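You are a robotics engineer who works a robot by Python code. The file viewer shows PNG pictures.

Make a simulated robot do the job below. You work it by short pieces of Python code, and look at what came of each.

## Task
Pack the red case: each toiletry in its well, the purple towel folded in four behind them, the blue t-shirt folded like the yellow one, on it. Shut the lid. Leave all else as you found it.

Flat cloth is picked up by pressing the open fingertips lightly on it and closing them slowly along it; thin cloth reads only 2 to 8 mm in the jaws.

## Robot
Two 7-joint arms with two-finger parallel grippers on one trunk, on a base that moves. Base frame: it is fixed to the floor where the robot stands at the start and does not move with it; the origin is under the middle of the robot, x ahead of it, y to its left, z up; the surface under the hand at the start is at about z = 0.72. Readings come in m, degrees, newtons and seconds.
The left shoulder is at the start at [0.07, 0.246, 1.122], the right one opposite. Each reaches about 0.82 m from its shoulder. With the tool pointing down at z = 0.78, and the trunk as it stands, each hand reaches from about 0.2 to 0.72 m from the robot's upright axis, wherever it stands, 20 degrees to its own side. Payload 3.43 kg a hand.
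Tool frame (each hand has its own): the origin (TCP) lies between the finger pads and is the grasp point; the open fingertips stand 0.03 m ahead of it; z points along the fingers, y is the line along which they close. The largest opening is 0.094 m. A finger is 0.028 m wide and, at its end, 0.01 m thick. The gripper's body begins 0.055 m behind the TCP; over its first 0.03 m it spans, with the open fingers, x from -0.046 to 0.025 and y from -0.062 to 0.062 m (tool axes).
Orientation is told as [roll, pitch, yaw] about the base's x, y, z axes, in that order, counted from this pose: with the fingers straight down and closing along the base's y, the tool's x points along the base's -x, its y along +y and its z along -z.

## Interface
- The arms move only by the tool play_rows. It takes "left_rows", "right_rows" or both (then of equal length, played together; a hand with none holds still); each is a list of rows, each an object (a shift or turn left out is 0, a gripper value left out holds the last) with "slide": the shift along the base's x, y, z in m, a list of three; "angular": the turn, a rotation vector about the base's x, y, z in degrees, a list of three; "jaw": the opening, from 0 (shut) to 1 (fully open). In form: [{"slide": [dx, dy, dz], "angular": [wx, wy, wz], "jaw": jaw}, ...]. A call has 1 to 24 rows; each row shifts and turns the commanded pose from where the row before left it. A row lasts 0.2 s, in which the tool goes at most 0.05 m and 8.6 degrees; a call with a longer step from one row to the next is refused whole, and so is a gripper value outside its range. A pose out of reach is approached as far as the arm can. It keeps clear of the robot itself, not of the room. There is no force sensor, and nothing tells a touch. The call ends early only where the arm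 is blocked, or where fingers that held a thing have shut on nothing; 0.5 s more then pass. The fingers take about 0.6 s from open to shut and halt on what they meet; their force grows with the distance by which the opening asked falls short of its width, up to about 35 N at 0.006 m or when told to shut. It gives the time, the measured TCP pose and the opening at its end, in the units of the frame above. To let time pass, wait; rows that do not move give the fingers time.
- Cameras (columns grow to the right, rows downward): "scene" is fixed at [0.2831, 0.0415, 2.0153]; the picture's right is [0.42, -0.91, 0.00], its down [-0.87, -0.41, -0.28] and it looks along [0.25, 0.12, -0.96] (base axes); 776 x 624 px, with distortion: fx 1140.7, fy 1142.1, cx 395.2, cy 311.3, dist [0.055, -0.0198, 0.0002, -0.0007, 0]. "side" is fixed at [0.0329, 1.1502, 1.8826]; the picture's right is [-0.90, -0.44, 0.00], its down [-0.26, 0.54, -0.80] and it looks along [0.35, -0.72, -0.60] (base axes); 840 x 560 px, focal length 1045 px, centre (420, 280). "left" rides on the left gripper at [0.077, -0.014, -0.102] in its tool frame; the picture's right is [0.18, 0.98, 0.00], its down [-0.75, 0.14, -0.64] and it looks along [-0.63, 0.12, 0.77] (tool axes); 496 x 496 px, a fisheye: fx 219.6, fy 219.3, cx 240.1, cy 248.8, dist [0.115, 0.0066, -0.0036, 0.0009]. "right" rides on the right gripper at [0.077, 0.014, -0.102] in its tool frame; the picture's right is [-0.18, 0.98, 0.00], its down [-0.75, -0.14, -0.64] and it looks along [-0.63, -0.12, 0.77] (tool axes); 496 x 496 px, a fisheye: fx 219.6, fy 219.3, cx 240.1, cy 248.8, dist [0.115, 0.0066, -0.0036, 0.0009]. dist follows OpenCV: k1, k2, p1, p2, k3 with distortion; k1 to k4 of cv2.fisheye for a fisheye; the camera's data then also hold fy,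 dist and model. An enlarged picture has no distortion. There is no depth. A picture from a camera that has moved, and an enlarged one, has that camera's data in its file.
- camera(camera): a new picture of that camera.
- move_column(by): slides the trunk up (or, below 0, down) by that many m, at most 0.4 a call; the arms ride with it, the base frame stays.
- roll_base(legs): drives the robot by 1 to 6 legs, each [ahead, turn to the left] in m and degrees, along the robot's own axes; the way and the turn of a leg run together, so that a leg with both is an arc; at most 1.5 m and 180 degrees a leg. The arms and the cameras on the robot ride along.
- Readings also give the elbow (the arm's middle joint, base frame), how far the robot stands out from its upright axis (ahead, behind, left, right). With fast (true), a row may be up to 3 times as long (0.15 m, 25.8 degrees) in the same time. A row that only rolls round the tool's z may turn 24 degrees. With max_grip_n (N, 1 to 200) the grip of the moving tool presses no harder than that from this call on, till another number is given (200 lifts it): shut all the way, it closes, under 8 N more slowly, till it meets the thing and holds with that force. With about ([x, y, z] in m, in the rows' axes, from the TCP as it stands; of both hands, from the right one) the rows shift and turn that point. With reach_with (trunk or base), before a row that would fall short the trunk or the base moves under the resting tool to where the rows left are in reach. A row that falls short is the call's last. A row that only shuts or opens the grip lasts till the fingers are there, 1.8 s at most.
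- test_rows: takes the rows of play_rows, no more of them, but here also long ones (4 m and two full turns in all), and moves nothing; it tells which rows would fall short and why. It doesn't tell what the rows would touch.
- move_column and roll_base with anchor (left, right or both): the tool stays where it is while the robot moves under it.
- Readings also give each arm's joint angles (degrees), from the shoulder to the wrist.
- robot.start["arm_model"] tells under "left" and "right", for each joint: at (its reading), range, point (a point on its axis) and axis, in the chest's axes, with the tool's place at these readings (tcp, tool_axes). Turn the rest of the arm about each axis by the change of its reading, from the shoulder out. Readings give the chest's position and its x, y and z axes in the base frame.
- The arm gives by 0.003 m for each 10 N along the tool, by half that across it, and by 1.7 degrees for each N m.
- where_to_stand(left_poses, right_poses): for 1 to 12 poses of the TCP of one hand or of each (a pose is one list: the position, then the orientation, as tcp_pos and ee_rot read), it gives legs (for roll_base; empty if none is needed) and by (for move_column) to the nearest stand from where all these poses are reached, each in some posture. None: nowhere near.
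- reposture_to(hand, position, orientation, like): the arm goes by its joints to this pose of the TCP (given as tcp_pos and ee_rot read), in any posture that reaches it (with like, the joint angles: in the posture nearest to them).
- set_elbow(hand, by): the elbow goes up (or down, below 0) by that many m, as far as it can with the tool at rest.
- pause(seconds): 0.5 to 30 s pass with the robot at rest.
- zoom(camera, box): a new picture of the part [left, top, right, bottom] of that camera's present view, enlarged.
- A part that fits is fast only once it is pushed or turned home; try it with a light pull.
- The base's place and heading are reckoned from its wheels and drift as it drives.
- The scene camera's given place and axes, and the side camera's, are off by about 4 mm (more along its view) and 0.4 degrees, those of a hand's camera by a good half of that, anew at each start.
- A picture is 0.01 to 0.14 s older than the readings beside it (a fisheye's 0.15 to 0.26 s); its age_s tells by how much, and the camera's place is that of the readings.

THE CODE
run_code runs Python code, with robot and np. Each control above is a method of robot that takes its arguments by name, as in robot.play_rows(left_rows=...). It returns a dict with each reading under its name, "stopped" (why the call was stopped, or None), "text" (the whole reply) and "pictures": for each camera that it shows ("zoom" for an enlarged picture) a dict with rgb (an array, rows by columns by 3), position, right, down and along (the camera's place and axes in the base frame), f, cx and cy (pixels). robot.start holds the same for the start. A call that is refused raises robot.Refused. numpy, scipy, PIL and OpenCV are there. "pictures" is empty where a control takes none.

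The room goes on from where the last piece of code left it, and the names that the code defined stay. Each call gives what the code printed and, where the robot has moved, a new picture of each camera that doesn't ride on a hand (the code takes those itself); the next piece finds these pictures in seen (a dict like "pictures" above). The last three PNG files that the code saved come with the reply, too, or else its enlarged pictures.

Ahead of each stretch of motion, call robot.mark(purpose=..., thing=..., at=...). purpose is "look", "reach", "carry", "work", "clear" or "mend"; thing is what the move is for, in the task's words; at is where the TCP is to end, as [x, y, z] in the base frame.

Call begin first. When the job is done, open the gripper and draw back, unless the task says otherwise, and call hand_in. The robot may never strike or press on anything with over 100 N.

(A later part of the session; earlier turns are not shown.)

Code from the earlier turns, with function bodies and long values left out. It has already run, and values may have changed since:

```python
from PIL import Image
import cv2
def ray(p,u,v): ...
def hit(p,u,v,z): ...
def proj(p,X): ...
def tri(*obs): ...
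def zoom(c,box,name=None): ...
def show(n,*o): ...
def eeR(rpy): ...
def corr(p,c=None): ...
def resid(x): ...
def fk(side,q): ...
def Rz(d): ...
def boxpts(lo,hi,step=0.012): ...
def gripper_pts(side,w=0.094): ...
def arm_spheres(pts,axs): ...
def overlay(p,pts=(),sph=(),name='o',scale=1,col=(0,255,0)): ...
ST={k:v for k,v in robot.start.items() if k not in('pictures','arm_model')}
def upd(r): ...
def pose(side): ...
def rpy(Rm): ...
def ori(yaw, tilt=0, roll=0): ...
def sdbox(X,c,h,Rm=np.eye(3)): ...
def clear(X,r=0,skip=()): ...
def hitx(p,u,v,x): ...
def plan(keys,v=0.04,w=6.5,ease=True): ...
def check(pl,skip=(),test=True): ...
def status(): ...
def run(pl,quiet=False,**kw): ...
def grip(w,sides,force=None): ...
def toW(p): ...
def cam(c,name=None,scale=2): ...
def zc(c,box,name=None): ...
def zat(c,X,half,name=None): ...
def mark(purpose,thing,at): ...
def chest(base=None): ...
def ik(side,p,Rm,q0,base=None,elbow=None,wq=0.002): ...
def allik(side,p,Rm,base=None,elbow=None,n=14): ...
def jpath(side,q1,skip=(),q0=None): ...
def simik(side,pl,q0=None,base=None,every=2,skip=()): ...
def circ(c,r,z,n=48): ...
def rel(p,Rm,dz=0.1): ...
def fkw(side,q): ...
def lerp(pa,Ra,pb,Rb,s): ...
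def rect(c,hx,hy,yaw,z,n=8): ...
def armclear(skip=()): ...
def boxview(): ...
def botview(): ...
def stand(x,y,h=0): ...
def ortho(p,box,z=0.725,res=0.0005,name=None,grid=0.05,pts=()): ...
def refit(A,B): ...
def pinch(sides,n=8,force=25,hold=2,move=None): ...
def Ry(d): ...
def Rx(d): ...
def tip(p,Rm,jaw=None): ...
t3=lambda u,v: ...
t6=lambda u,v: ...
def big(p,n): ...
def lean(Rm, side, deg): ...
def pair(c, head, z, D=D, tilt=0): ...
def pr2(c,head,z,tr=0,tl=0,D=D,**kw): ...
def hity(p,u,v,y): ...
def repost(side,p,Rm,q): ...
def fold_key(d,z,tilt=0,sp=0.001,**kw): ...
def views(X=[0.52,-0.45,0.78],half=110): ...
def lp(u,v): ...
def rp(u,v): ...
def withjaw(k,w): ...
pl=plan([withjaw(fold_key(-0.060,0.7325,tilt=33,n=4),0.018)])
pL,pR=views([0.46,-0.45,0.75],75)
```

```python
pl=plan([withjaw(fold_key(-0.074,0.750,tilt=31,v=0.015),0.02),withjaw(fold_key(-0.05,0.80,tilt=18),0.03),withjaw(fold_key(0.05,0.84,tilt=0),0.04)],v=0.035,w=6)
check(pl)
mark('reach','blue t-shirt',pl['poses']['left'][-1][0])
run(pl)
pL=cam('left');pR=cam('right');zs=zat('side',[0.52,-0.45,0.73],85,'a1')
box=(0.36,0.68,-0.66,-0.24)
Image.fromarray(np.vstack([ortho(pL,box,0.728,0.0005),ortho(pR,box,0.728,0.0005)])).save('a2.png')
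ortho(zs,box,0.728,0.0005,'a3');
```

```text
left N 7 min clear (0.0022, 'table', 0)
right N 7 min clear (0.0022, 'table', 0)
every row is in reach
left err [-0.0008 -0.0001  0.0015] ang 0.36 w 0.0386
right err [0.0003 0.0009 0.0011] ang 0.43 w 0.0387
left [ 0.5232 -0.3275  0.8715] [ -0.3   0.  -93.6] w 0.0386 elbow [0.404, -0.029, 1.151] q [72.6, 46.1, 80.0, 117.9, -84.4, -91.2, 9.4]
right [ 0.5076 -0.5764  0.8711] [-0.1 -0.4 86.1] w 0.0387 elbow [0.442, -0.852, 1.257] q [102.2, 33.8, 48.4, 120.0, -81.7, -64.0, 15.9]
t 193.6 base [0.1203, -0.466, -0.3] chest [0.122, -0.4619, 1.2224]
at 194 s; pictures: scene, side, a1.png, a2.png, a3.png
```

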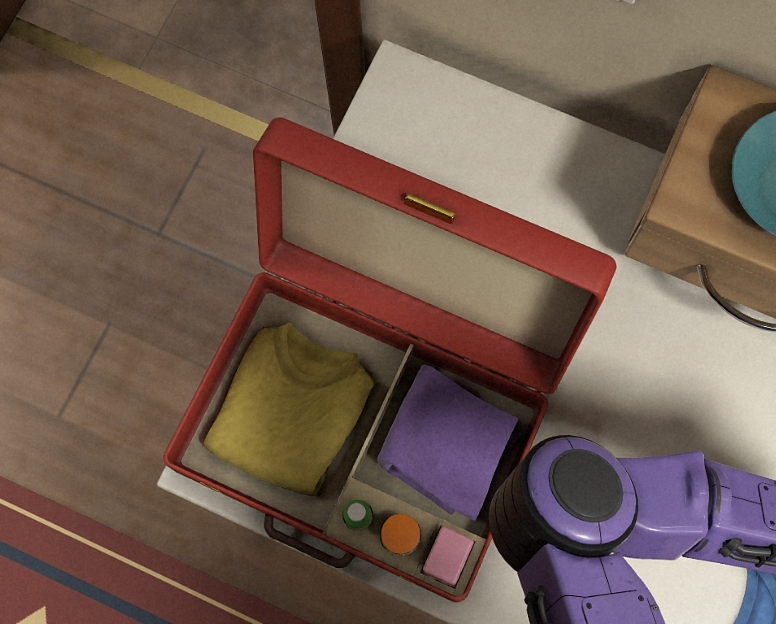

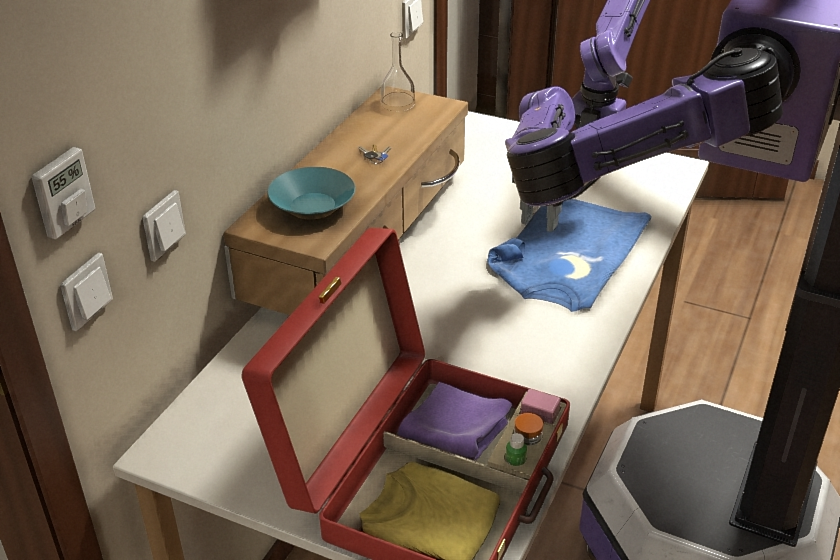

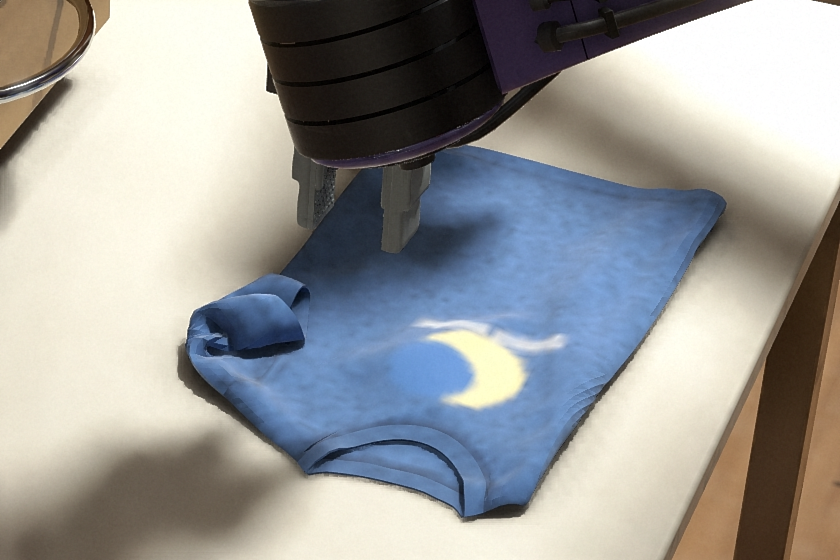

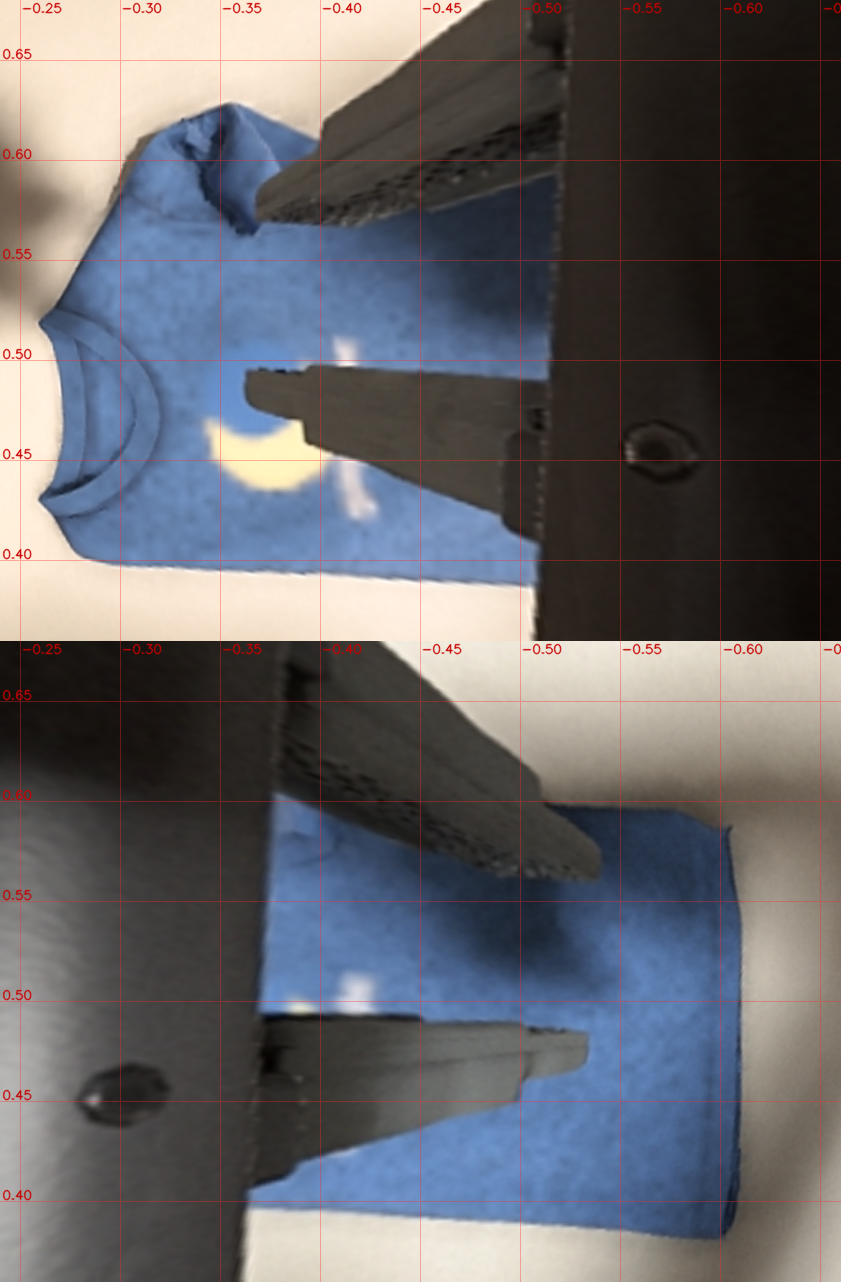

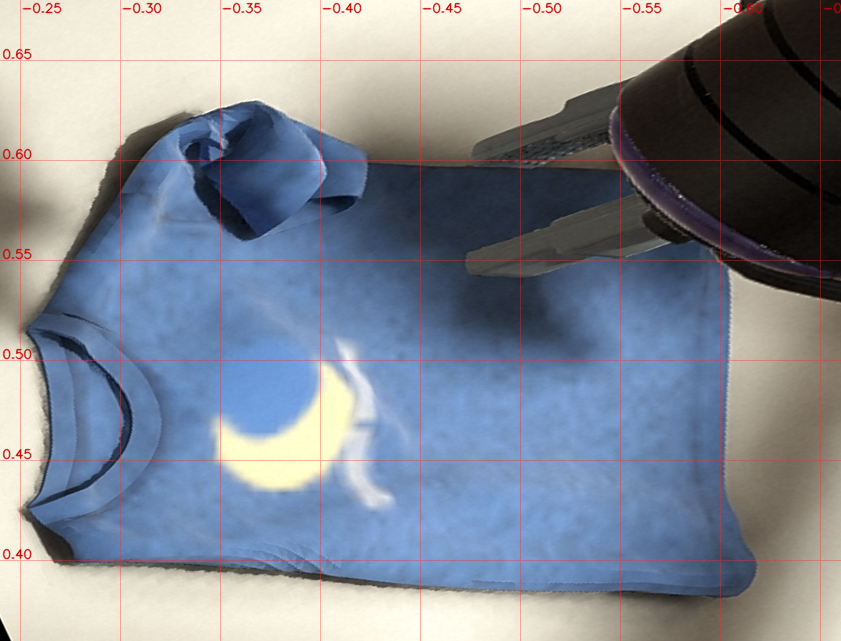

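```python
zs2=zat('side',[0.595,-0.36,0.735],30,'a1')
u,v=proj(pL,[0.595,-0.35,0.735])[0];print(u,v)
b=[u-45,v-45,u+45,v+45]
zl2=zc('left',b,'a2')
zsc=zat('scene',[0.595,-0.36,0.735],60,'a3')
```

```text
301.7958564143621 188.6808167084811
at 194 s; pictures: a1.png, a2.png, a3.png
```

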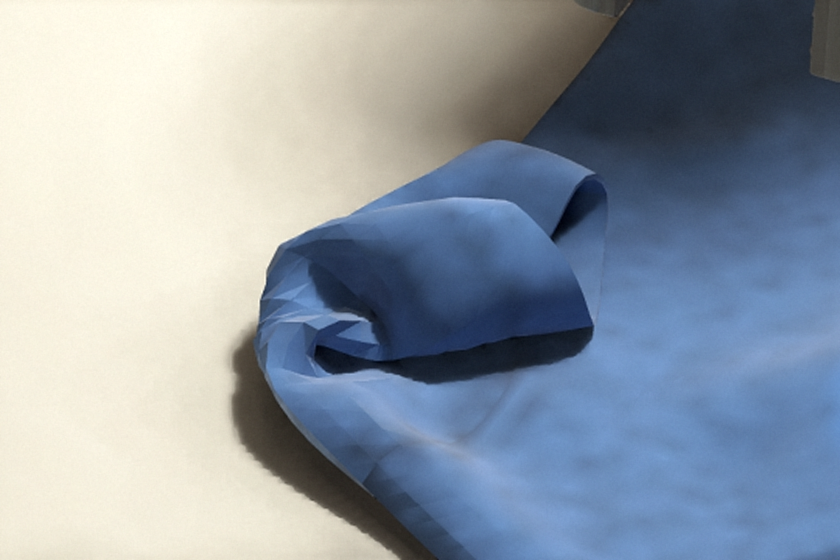

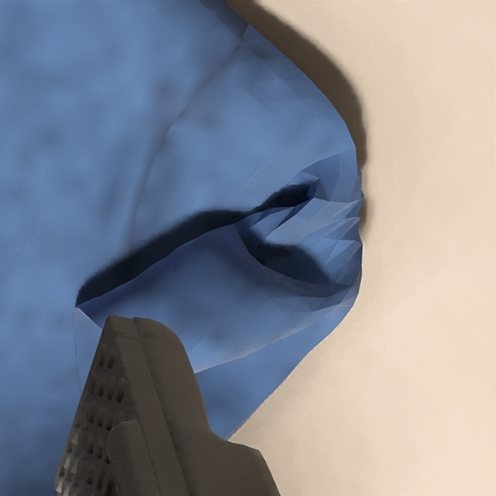

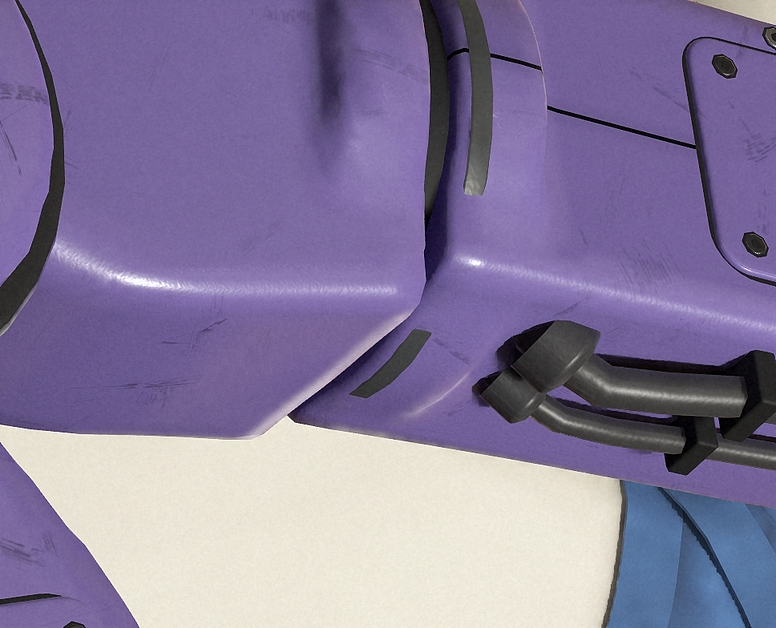

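```python
c1=show('cuff top corner',(zs2,594,326),(zl2,77,307))
show('kink',(zs2,318,346),(zl2,305,186))
show('lower edge',(zs2,385,360),(zl2,245,218))
for nm,uv in dict(ridge=(508,201),bottomc=(598,176),outer=(500,141),ridge2=(400,203)).items():
    for z in (0.735,0.745,0.755):
        X=hit(zs2,*uv,z);print(nm,z,X,proj(zl2,X)[0].round(),proj(pR,X)[0].round())
u,v=proj(pR,[0.595,-0.39,0.735])[0];print(u,v)
zr2=zc('right',[u-35,v-35,u+35,v+35],'a1')
```

```text
cuff top corner [ 0.561  -0.3659  0.7305] [0.0009, 0.0009]
kink [ 0.6046 -0.3285  0.7363] [0.0002, 0.0002]
lower edge [ 0.5954 -0.3398  0.7287] [0.0007, 0.0007]
ridge 0.735 [ 0.5897 -0.3934  0.735 ] [161. 425.] [220. 283.]
ridge 0.745 [ 0.5849 -0.38    0.745 ] [163. 399.] [225. 293.]
ridge 0.755 [ 0.58   -0.3665  0.755 ] [166. 368.] [230. 302.]
bottomc 0.735 [ 0.5763 -0.4095  0.735 ] [ 97. 471.] [225. 275.]
bottomc 0.745 [ 0.5716 -0.396   0.745 ] [ 95. 448.] [230. 285.]
bottomc 0.755 [ 0.5669 -0.3824  0.755 ] [ 94. 421.] [235. 295.]
outer 0.735 [ 0.5991 -0.4127  0.735 ] [177. 489.] [211. 276.]
outer 0.745 [ 0.5942 -0.3991  0.745 ] [179. 467.] [216. 286.]
outer 0.755 [ 0.5893 -0.3855  0.755 ] [182. 442.] [221. 296.]
ridge2 0.735 [ 0.6094 -0.3834  0.735 ] [247. 400.] [211. 289.]
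ridge2 0.745 [ 0.6044 -0.37    0.745 ] [254. 371.] [216. 298.]
ridge2 0.755 [ 0.5994 -0.3567  0.755 ] [262. 339.] [221. 307.]
218.03892301788426 285.0046780037654
at 194 s; pictures: a1.png
```

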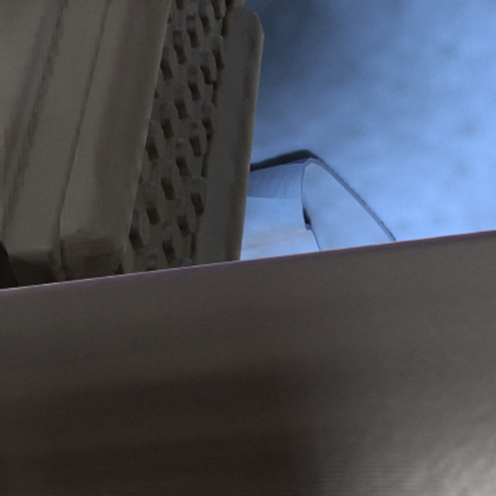

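```python
Rc=ori(-140)
gC=np.array([0.577,-0.368,0.7305])
pl=plan([{'left':tip([0.572,-0.365,0.785],ori(-136),0.046)},{'left':tip(gC,Rc,0.046),'v':0.02}],v=0.035,w=7)
check(pl)
mark('reach','blue t-shirt sleeve',pl['poses']['left'][-1][0])
run(pl)
pL=cam('left');Image.fromarray(cv2.resize(pL['rgb'][90:290,140:340],None,fx=4,fy=4,interpolation=cv2.INTER_CUBIC)).save('a2.png')
zs=zat('side',[0.585,-0.36,0.75],40,'a1')
```

```text
left N 11 min clear (0.0105, 'table', 11)
every row is in reach
left err [-0.0003  0.0008  0.0005] ang 0.5 w 0.0446
left [ 0.5767 -0.3672  0.761 ] [  -0.4   -0.3 -140. ] w 0.0446 elbow [0.427, -0.1021, 1.091] q [61.7, 29.1, 80.0, 89.4, -93.2, -80.1, -48.9]
right [ 0.5076 -0.5766  0.8707] [-0.1 -0.4 86.1] w 0.0387 elbow [0.442, -0.852, 1.257] q [102.2, 33.8, 48.4, 120.0, -81.9, -64.0, 16.1]
t 196.3 base [0.1203, -0.466, -0.3] chest [0.1224, -0.4619, 1.2226]
at 196 s; pictures: scene, side, a2.png, a1.png
```

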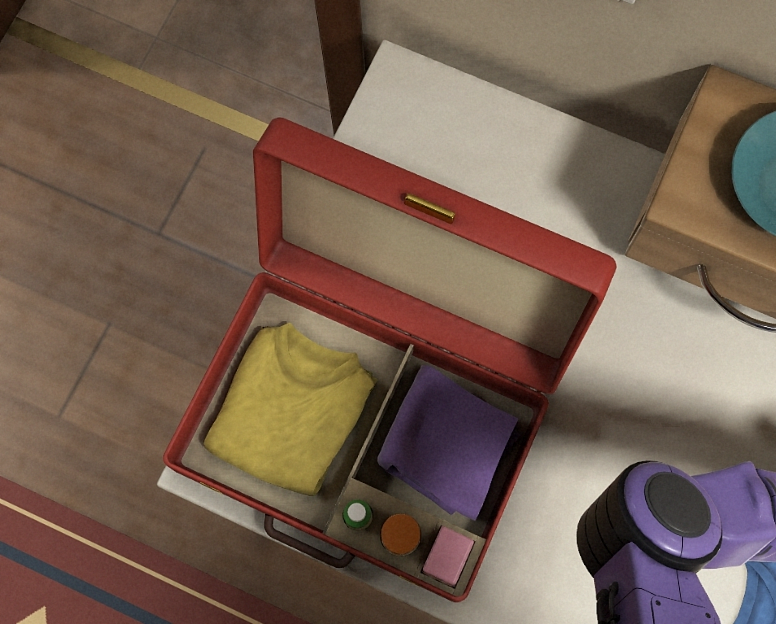

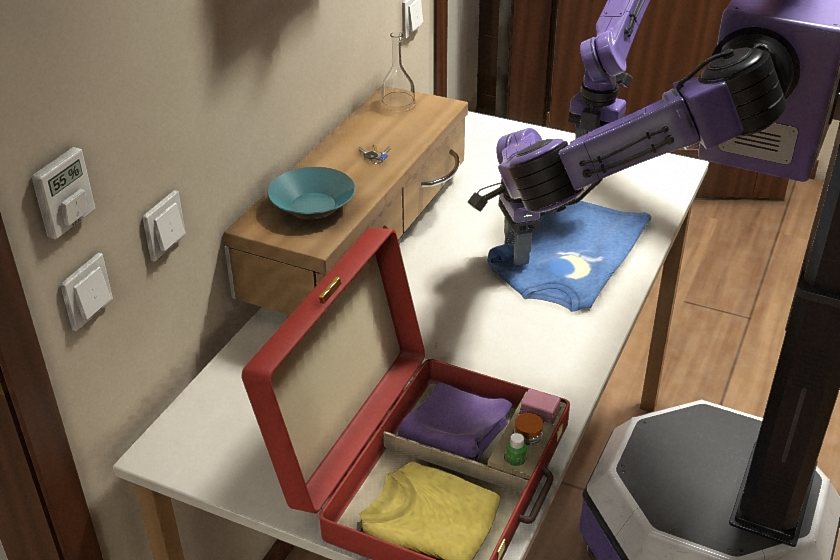

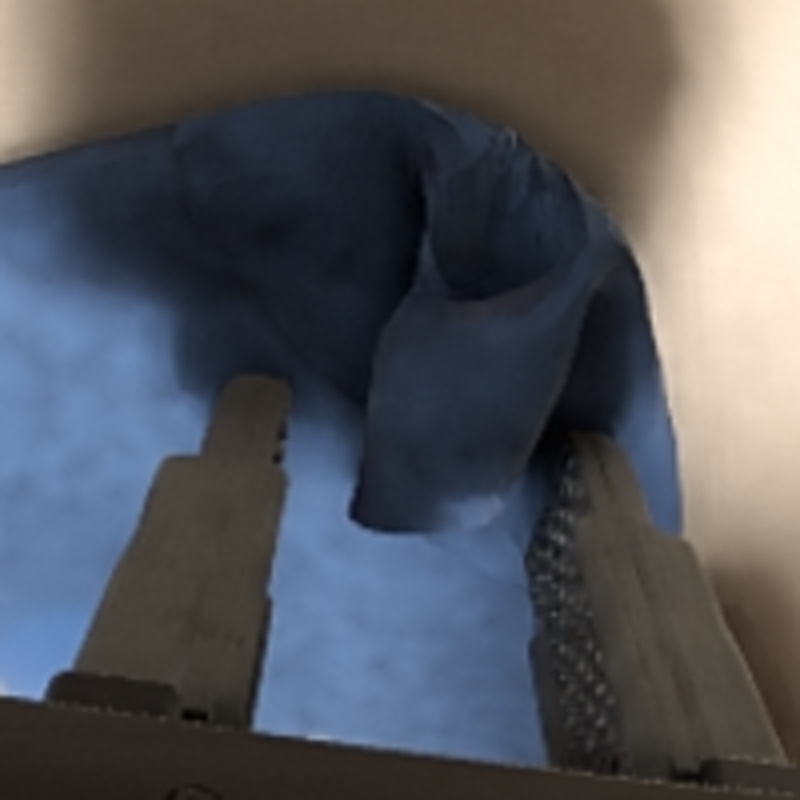

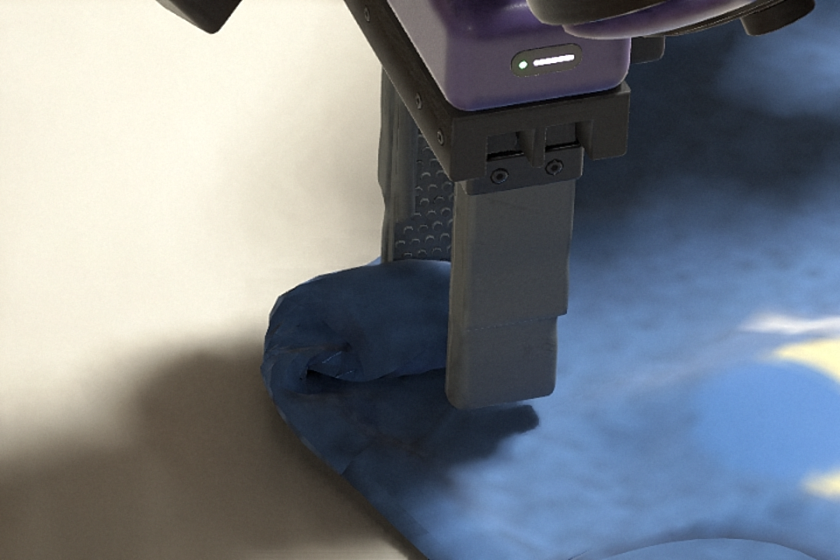

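```python
mark('work','blue t-shirt sleeve',tip([0.655,-0.372,0.745],ori(-118))[0])
pinch(['left'],n=5,force=25,hold=2)
if ST['left_width']>0.0012:
    pl=plan([{'left':tip([0.592,-0.368,0.762],ori(-137))},{'left':tip([0.625,-0.368,0.770],ori(-128))},{'left':tip([0.655,-0.370,0.752],ori(-118))}],v=0.018,w=6)
    check(pl)
    run(pl)
pL=cam('left');Image.fromarray(cv2.resize(pL['rgb'][90:290,140:340],None,fx=4,fy=4,interpolation=cv2.INTER_CUBIC)).save('a2.png')
zs=zat('side',[0.60,-0.36,0.75],50,'a1')
```

```text
pinch None [(0.0054, array([ 0.5763, -0.3677,  0.761 ]))]
left N 6 min clear (0.0105, 'table', 0)
every row is in reach
left err [-0.0011  0.0004  0.0003] ang 0.22 w 0.0026
left [ 0.6539 -0.3696  0.7823] [  -0.2   -0.1 -118. ] w 0.0026 elbow [0.446, -0.135, 1.103] q [65.2, 22.1, 83.4, 73.2, -85.1, -81.5, -38.2]
right [ 0.5076 -0.5765  0.8706] [-0.1 -0.4 86.1] w 0.0387 elbow [0.442, -0.852, 1.257] q [102.1, 33.8, 48.4, 120.0, -82.0, -63.9, 16.1]
t 205.4 base [0.1203, -0.466, -0.3] chest [0.1224, -0.4618, 1.223]
at 205 s; pictures: scene, side, a2.png, a1.png
```

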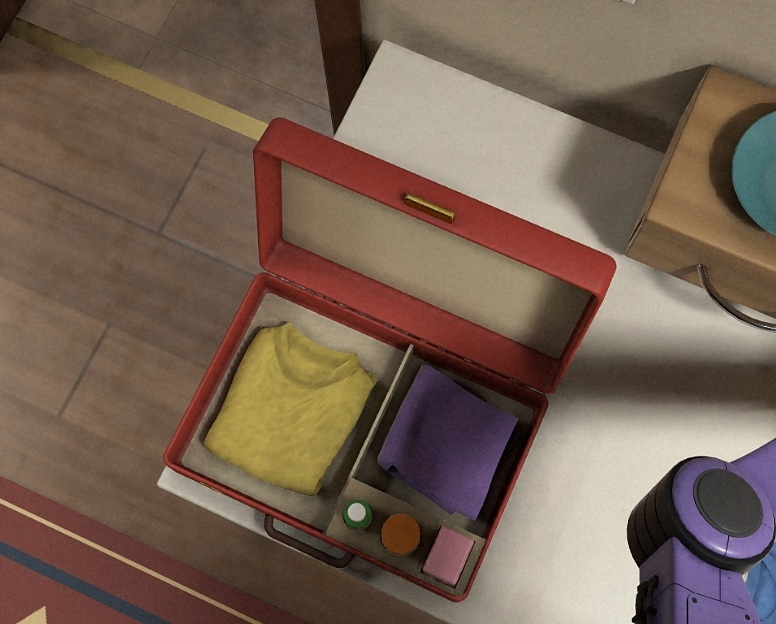

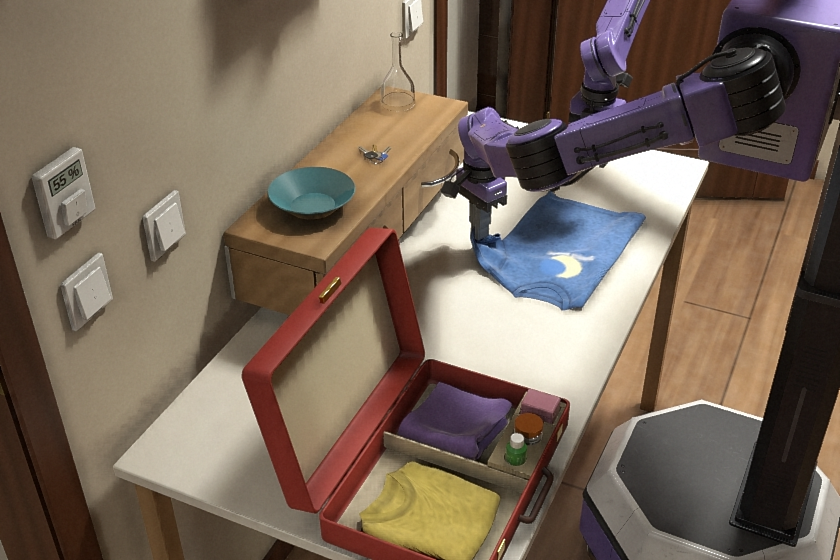

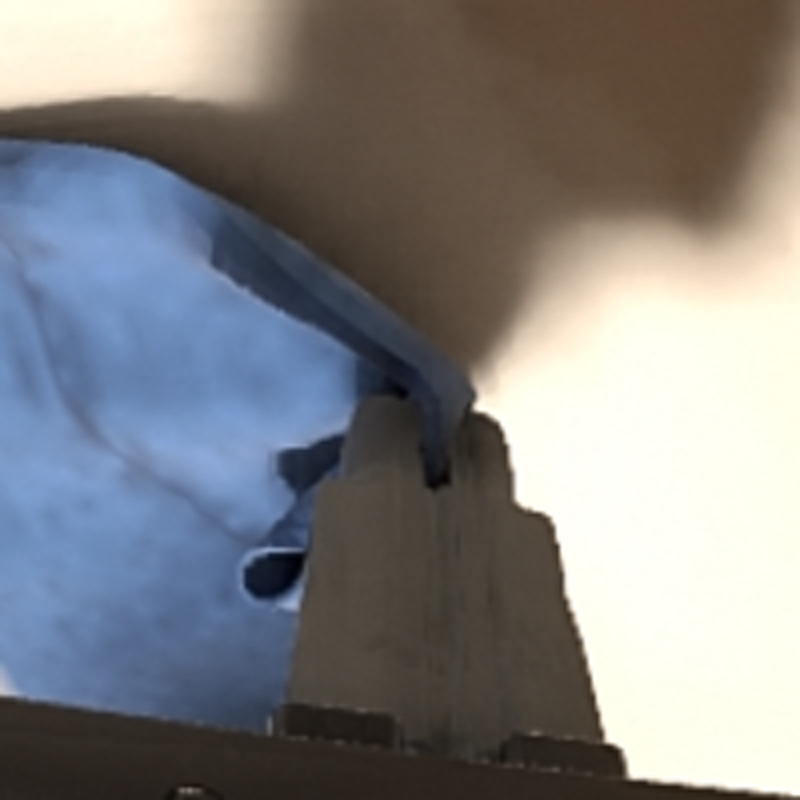

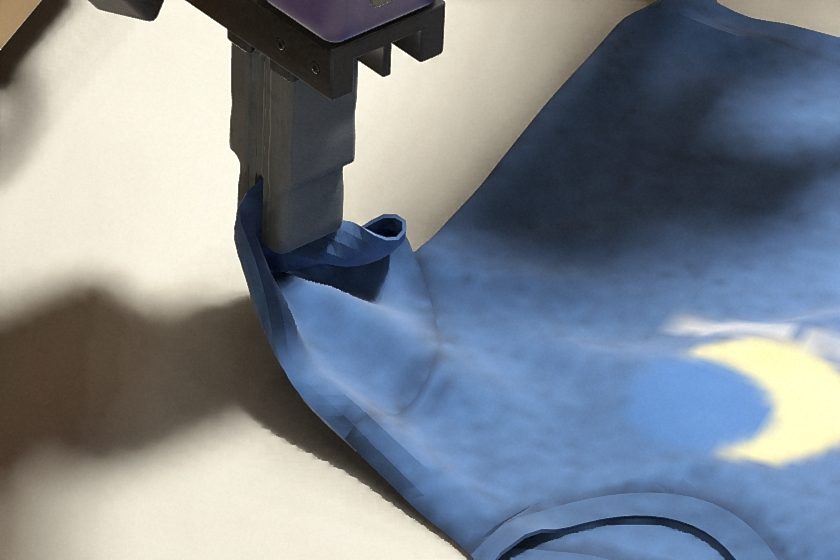

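```python
mark('clear','blue t-shirt sleeve',tip([0.655,-0.370,0.80],ori(-115))[0])
pl=plan([{'left':tip([0.657,-0.370,0.750],ori(-118),0.016),'n':3},{'left':tip([0.657,-0.370,0.752],ori(-118),0.018),'n':2},{'left':tip([0.655,-0.368,0.79],ori(-114),0.022),'v':0.02},{'left':tip([0.575,-0.335,0.83],ori(-94),0.04)}],v=0.035,w=6)
check(pl)
run(pl)
pL=cam('left');pR=cam('right');zs=zat('side',[0.54,-0.45,0.73],85,'a1')
box=(0.38,0.72,-0.66,-0.24)
Image.fromarray(np.vstack([ortho(pL,box,0.726,0.0005),ortho(pR,box,0.726,0.0005)])).save('a2.png')
ortho(zs,box,0.726,0.0005,'a3');
```

```text
left N 11 min clear (0.0271, 'handle', 3)
every row is in reach
left err [-0.0004 -0.0004  0.0007] ang 0.33 w 0.0397
left [ 0.5746 -0.3354  0.8607] [  0.   -0.1 -94.3] w 0.0397 elbow [0.421, -0.052, 1.147] q [72.6, 40.4, 81.3, 106.0, -82.5, -89.2, 1.6]
right [ 0.5073 -0.5764  0.8706] [-0.1 -0.4 86.1] w 0.0387 elbow [0.442, -0.852, 1.257] q [102.1, 33.8, 48.4, 120.0, -82.0, -64.0, 16.2]
t 208.3 base [0.1203, -0.466, -0.3] chest [0.1223, -0.462, 1.2227]
at 208 s; pictures: scene, side, a1.png, a2.png, a3.png
```

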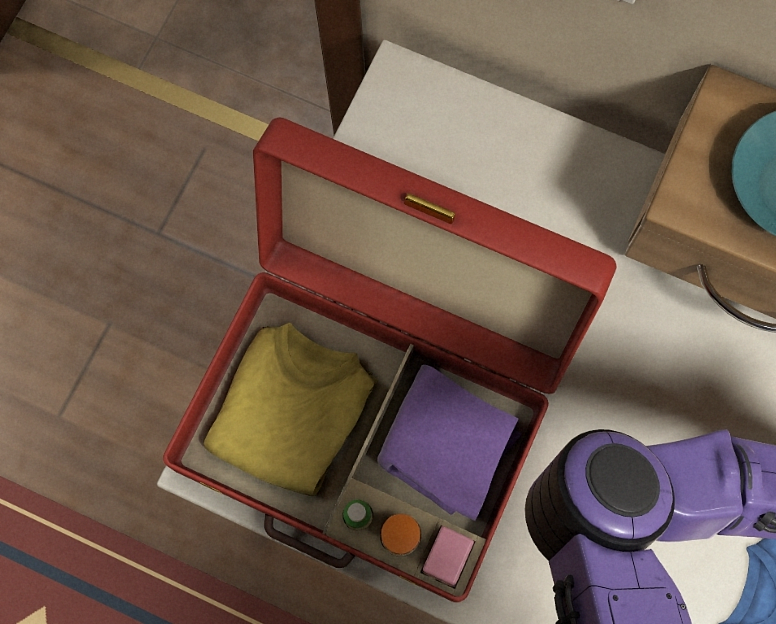

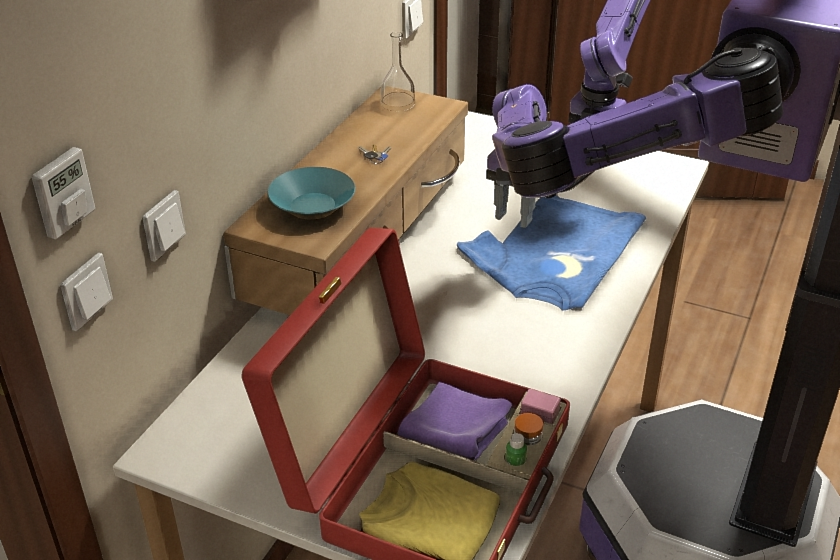

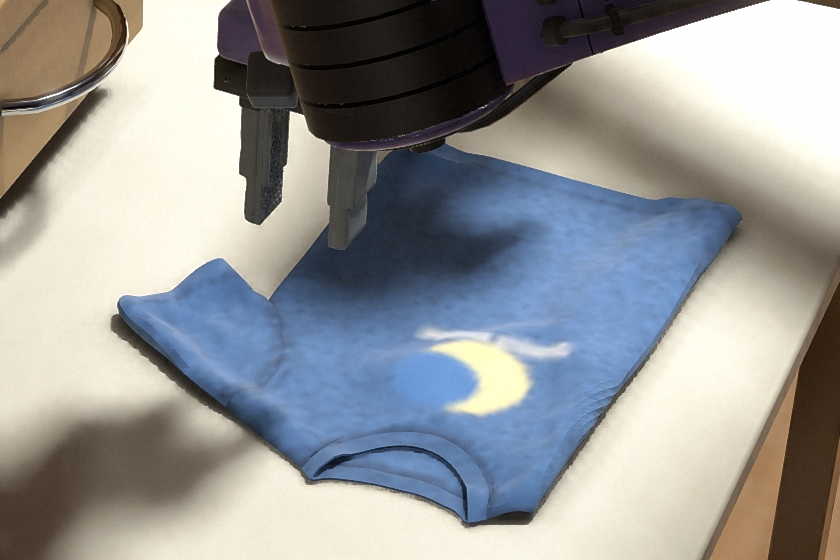

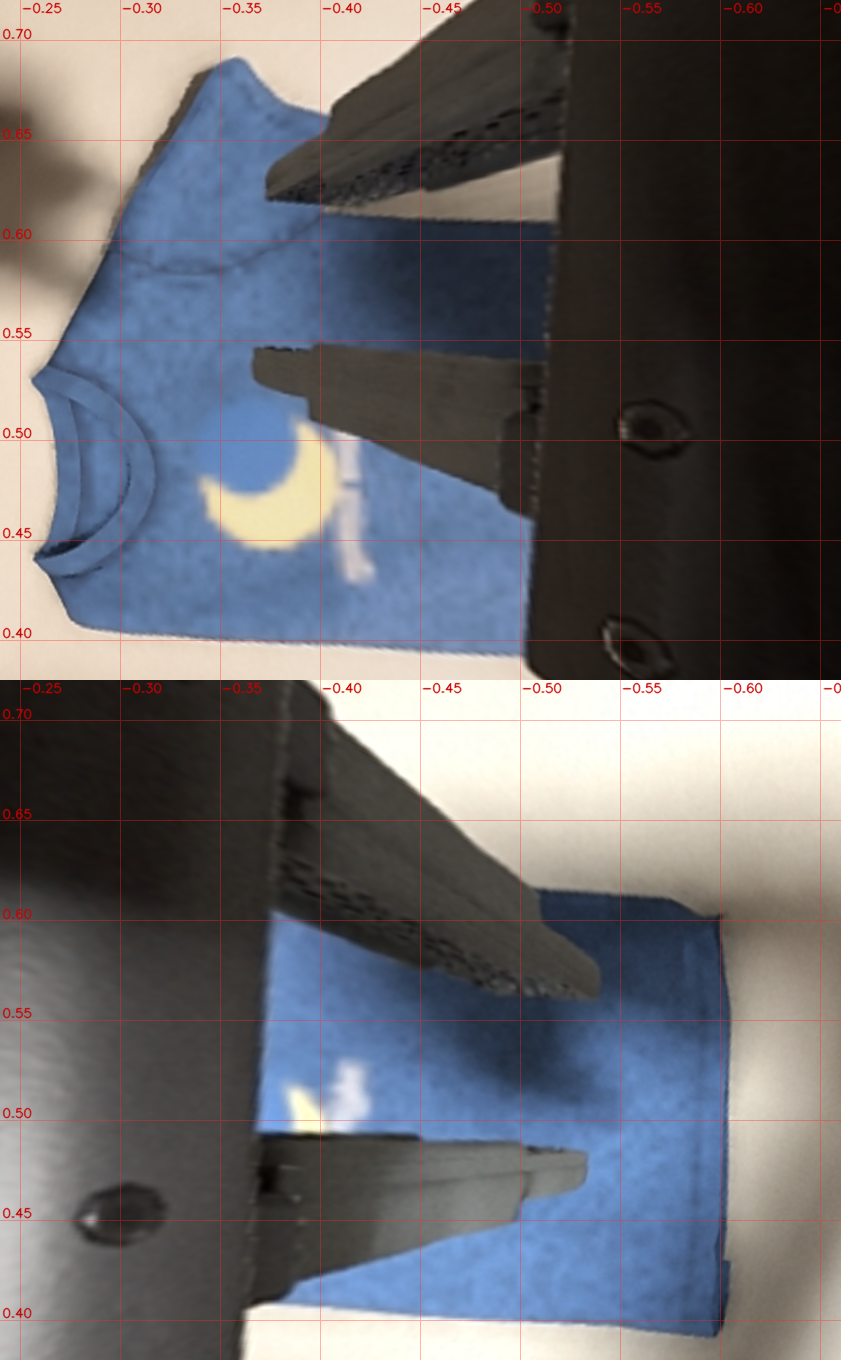

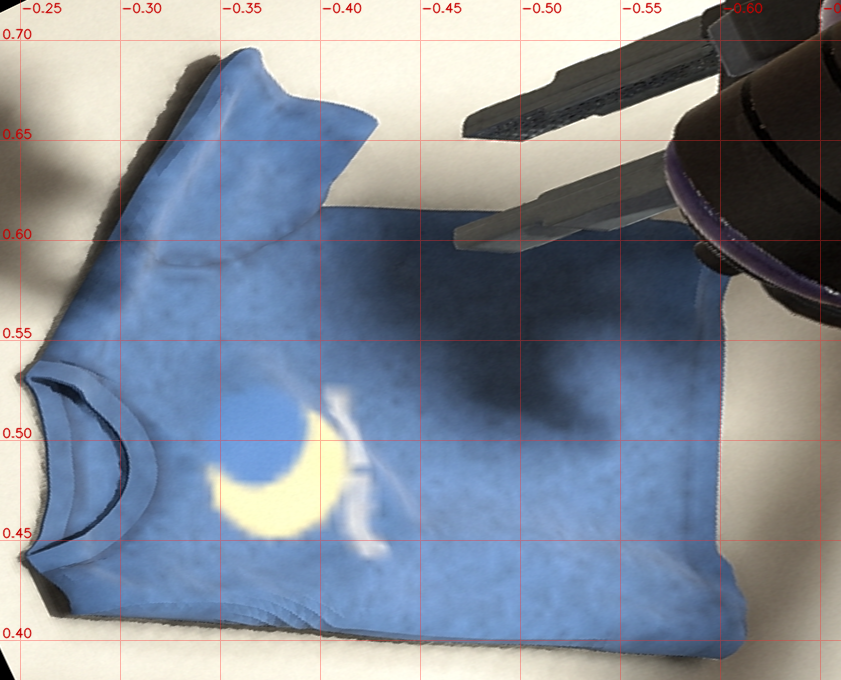

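```python
gL=np.array([0.558,-0.312,0]);gR=np.array([0.543,-0.565,0])
hd_=np.degrees(np.arctan2(*(gL-gR)[[1,0]]));nrm=Rz(hd_-90)@[1,0,0];alo=Rz(hd_)@[1,0,0];print(hd_,nrm,alo)
pl=plan([withjaw(fold_key(0,0.755,sp=0),0.04),withjaw(fold_key(0,0.7215,sp=0,v=0.012),0.04)],v=0.035,w=6)
check(pl)
mark('reach','blue t-shirt',pl['poses']['left'][-1][0])
run(pl)
pL,pR=views([0.52,-0.45,0.74],85)
```

```text
86.60698893091126 [ 0.9982 -0.0592  0.    ] [0.0592 0.9982 0.    ]
left N 6 min clear (0.0015, 'table', 6)
right N 6 min clear (0.0015, 'table', 6)
every row is in reach
left err [-0.0004  0.0001  0.0011] ang 0.27 w 0.0397
right err [-0.0001  0.0008  0.0014] ang 0.33 w 0.0387
left [ 0.5576 -0.3119  0.7526] [ -0.2   0.  -93.2] w 0.0397 elbow [0.404, -0.058, 1.101] q [61.3, 38.9, 77.7, 96.5, -96.8, -75.7, -4.8]
right [ 0.5429 -0.5642  0.7529] [-0.2 -0.2 86.8] w 0.0387 elbow [0.463, -0.801, 1.178] q [84.8, 22.7, 47.1, 96.6, -89.0, -53.9, 8.2]
t 210.1 base [0.1203, -0.466, -0.3] chest [0.122, -0.462, 1.2234]
at 210 s; pictures: scene, side, a1.png, a3.png
```

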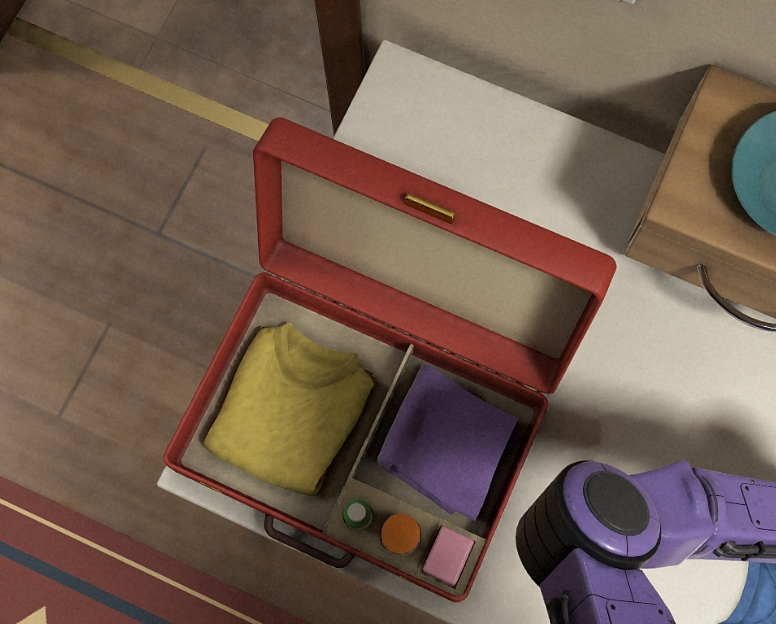

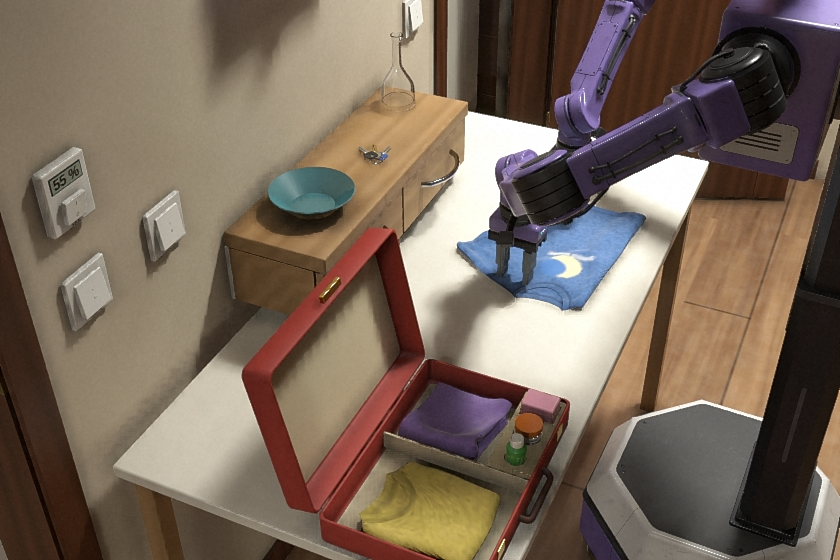

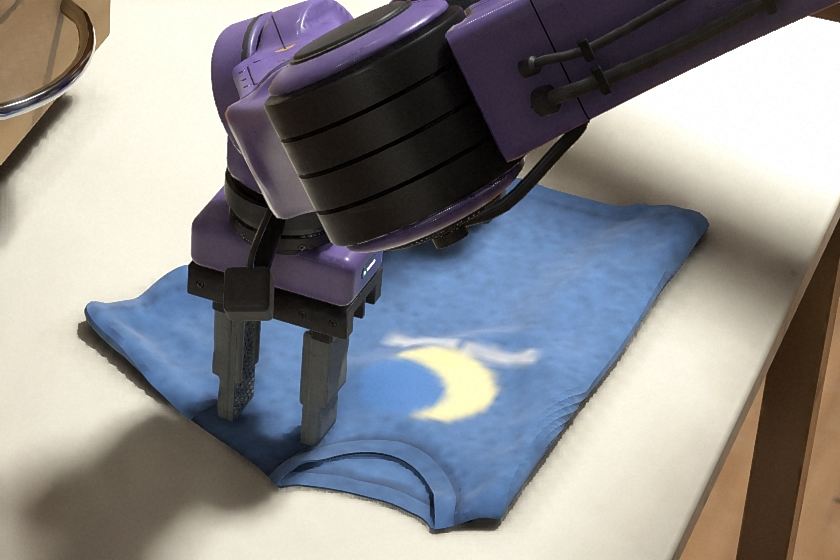

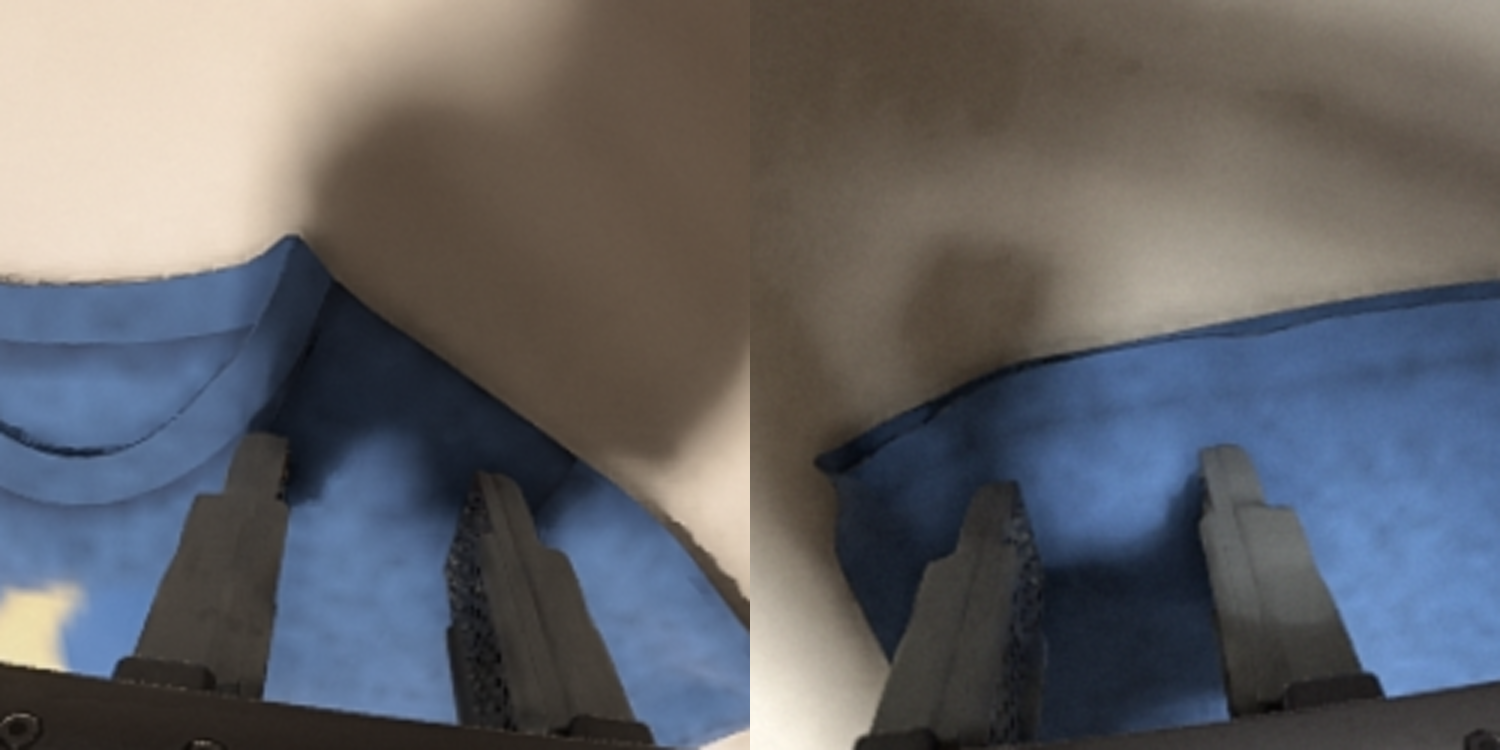

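```python
mark('work','blue t-shirt',fold_key(-0.018,0.7215)['left'][0])
mv=-nrm*0.018+np.array([0,0,-0.0004])
pinch(['left','right'],n=8,force=30,hold=2,move={'left':mv,'right':mv})
pL,pR=views([0.52,-0.45,0.74],85)
```

```text
pinch None [(0.0034, array([ 0.5405, -0.3111,  0.7528])), (0.0032, array([ 0.5259, -0.5629,  0.7528]))]
at 212 s; pictures: scene, side, a1.png, a3.png
```

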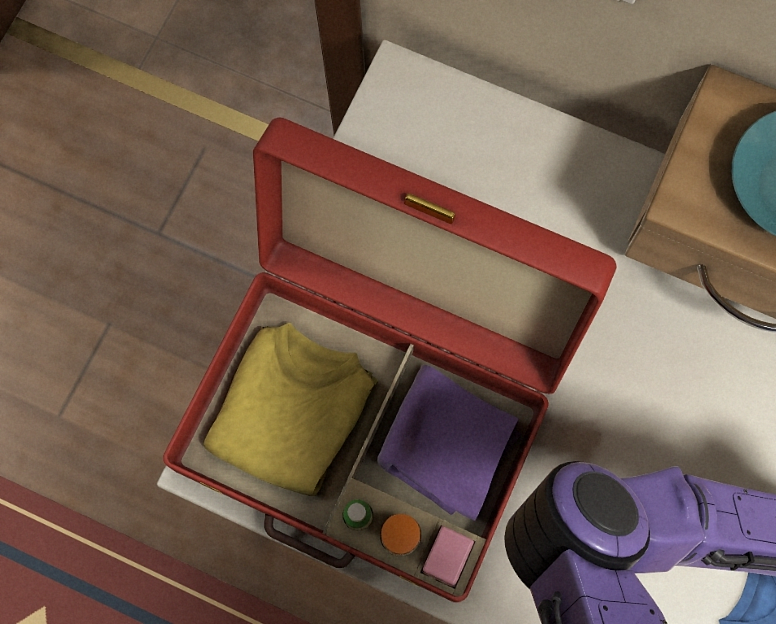

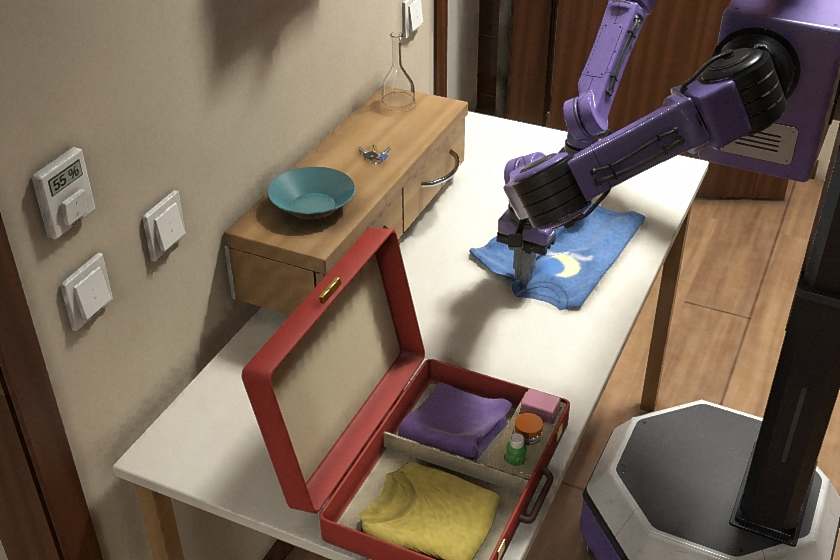

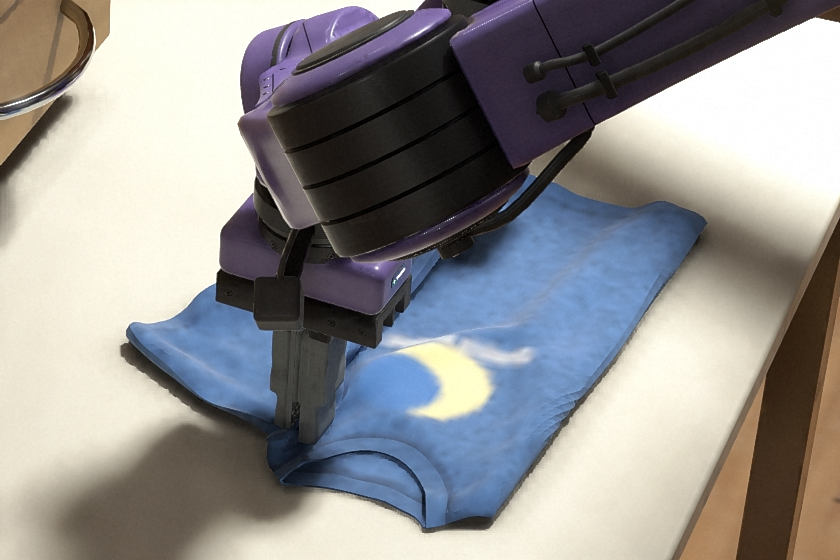

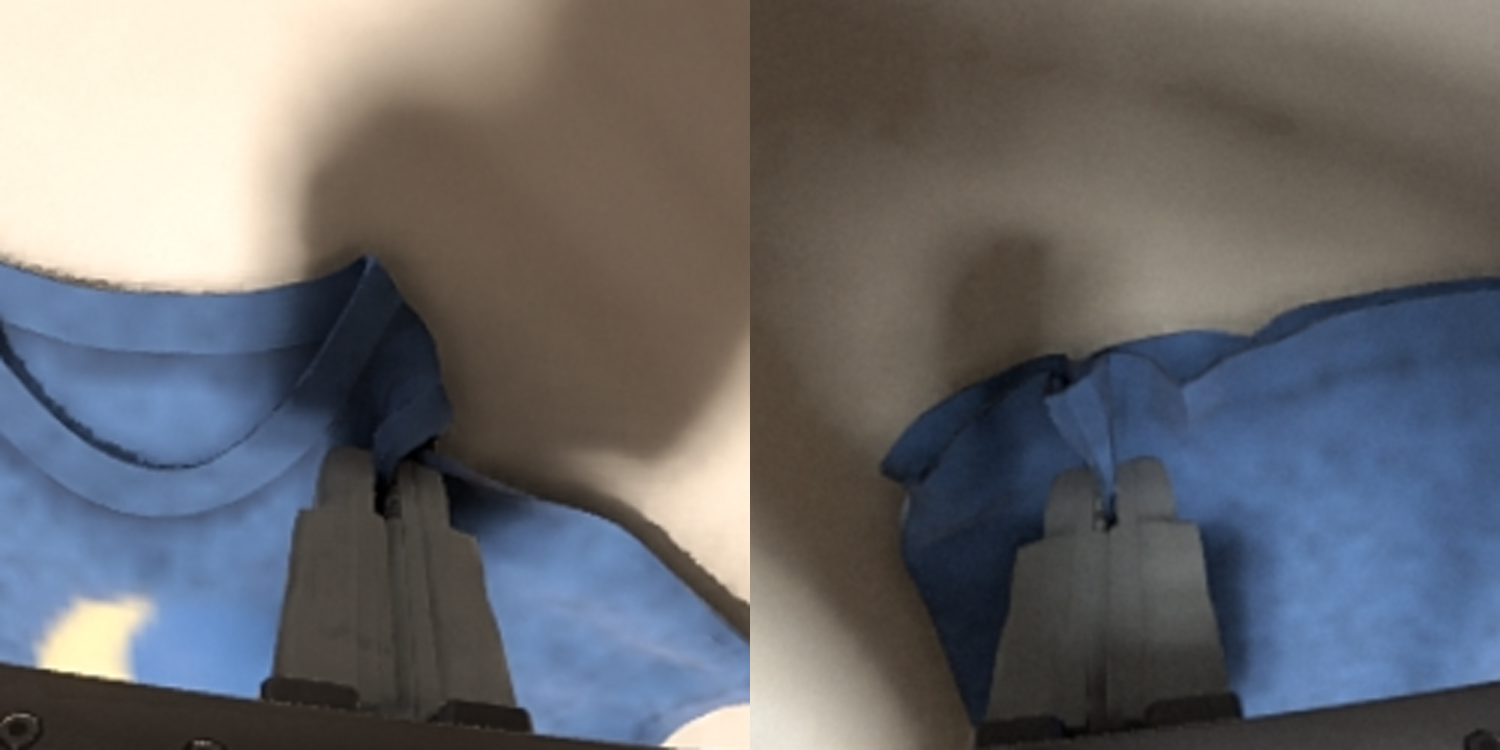

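```python
pl=plan([fold_key(-0.024,0.750),fold_key(-0.05,0.795),fold_key(-0.085,0.825,tilt=-5)],v=0.025,w=5)
check(pl)
mark('work','blue t-shirt',pl['poses']['left'][-1][0])
run(pl)
pL,pR=views([0.50,-0.45,0.76],85)
```

```text
left N 6 min clear (0.0011, 'table', 0)
right N 6 min clear (0.0011, 'table', 0)
every row is in reach
left err [-0.0003 -0.0005  0.0013] ang 0.13 w 0.0034
right err [0.0002 0.0002 0.0012] ang 0.22 w 0.0032
left [ 0.4755 -0.3066  0.8562] [ -5.    0.1 -93.3] w 0.0034 elbow [0.384, -0.009, 1.148] q [70.6, 51.3, 77.2, 123.7, -84.8, -90.4, 10.2]
right [ 0.4609 -0.5609  0.8561] [ 4.9  0.2 86.6] w 0.0032 elbow [0.452, -0.836, 1.248] q [100.0, 30.1, 47.6, 122.6, -80.9, -63.1, 20.1]
t 214.1 base [0.1203, -0.466, -0.3] chest [0.1225, -0.4619, 1.2219]
at 214 s; pictures: scene, side, a1.png, a3.png
```

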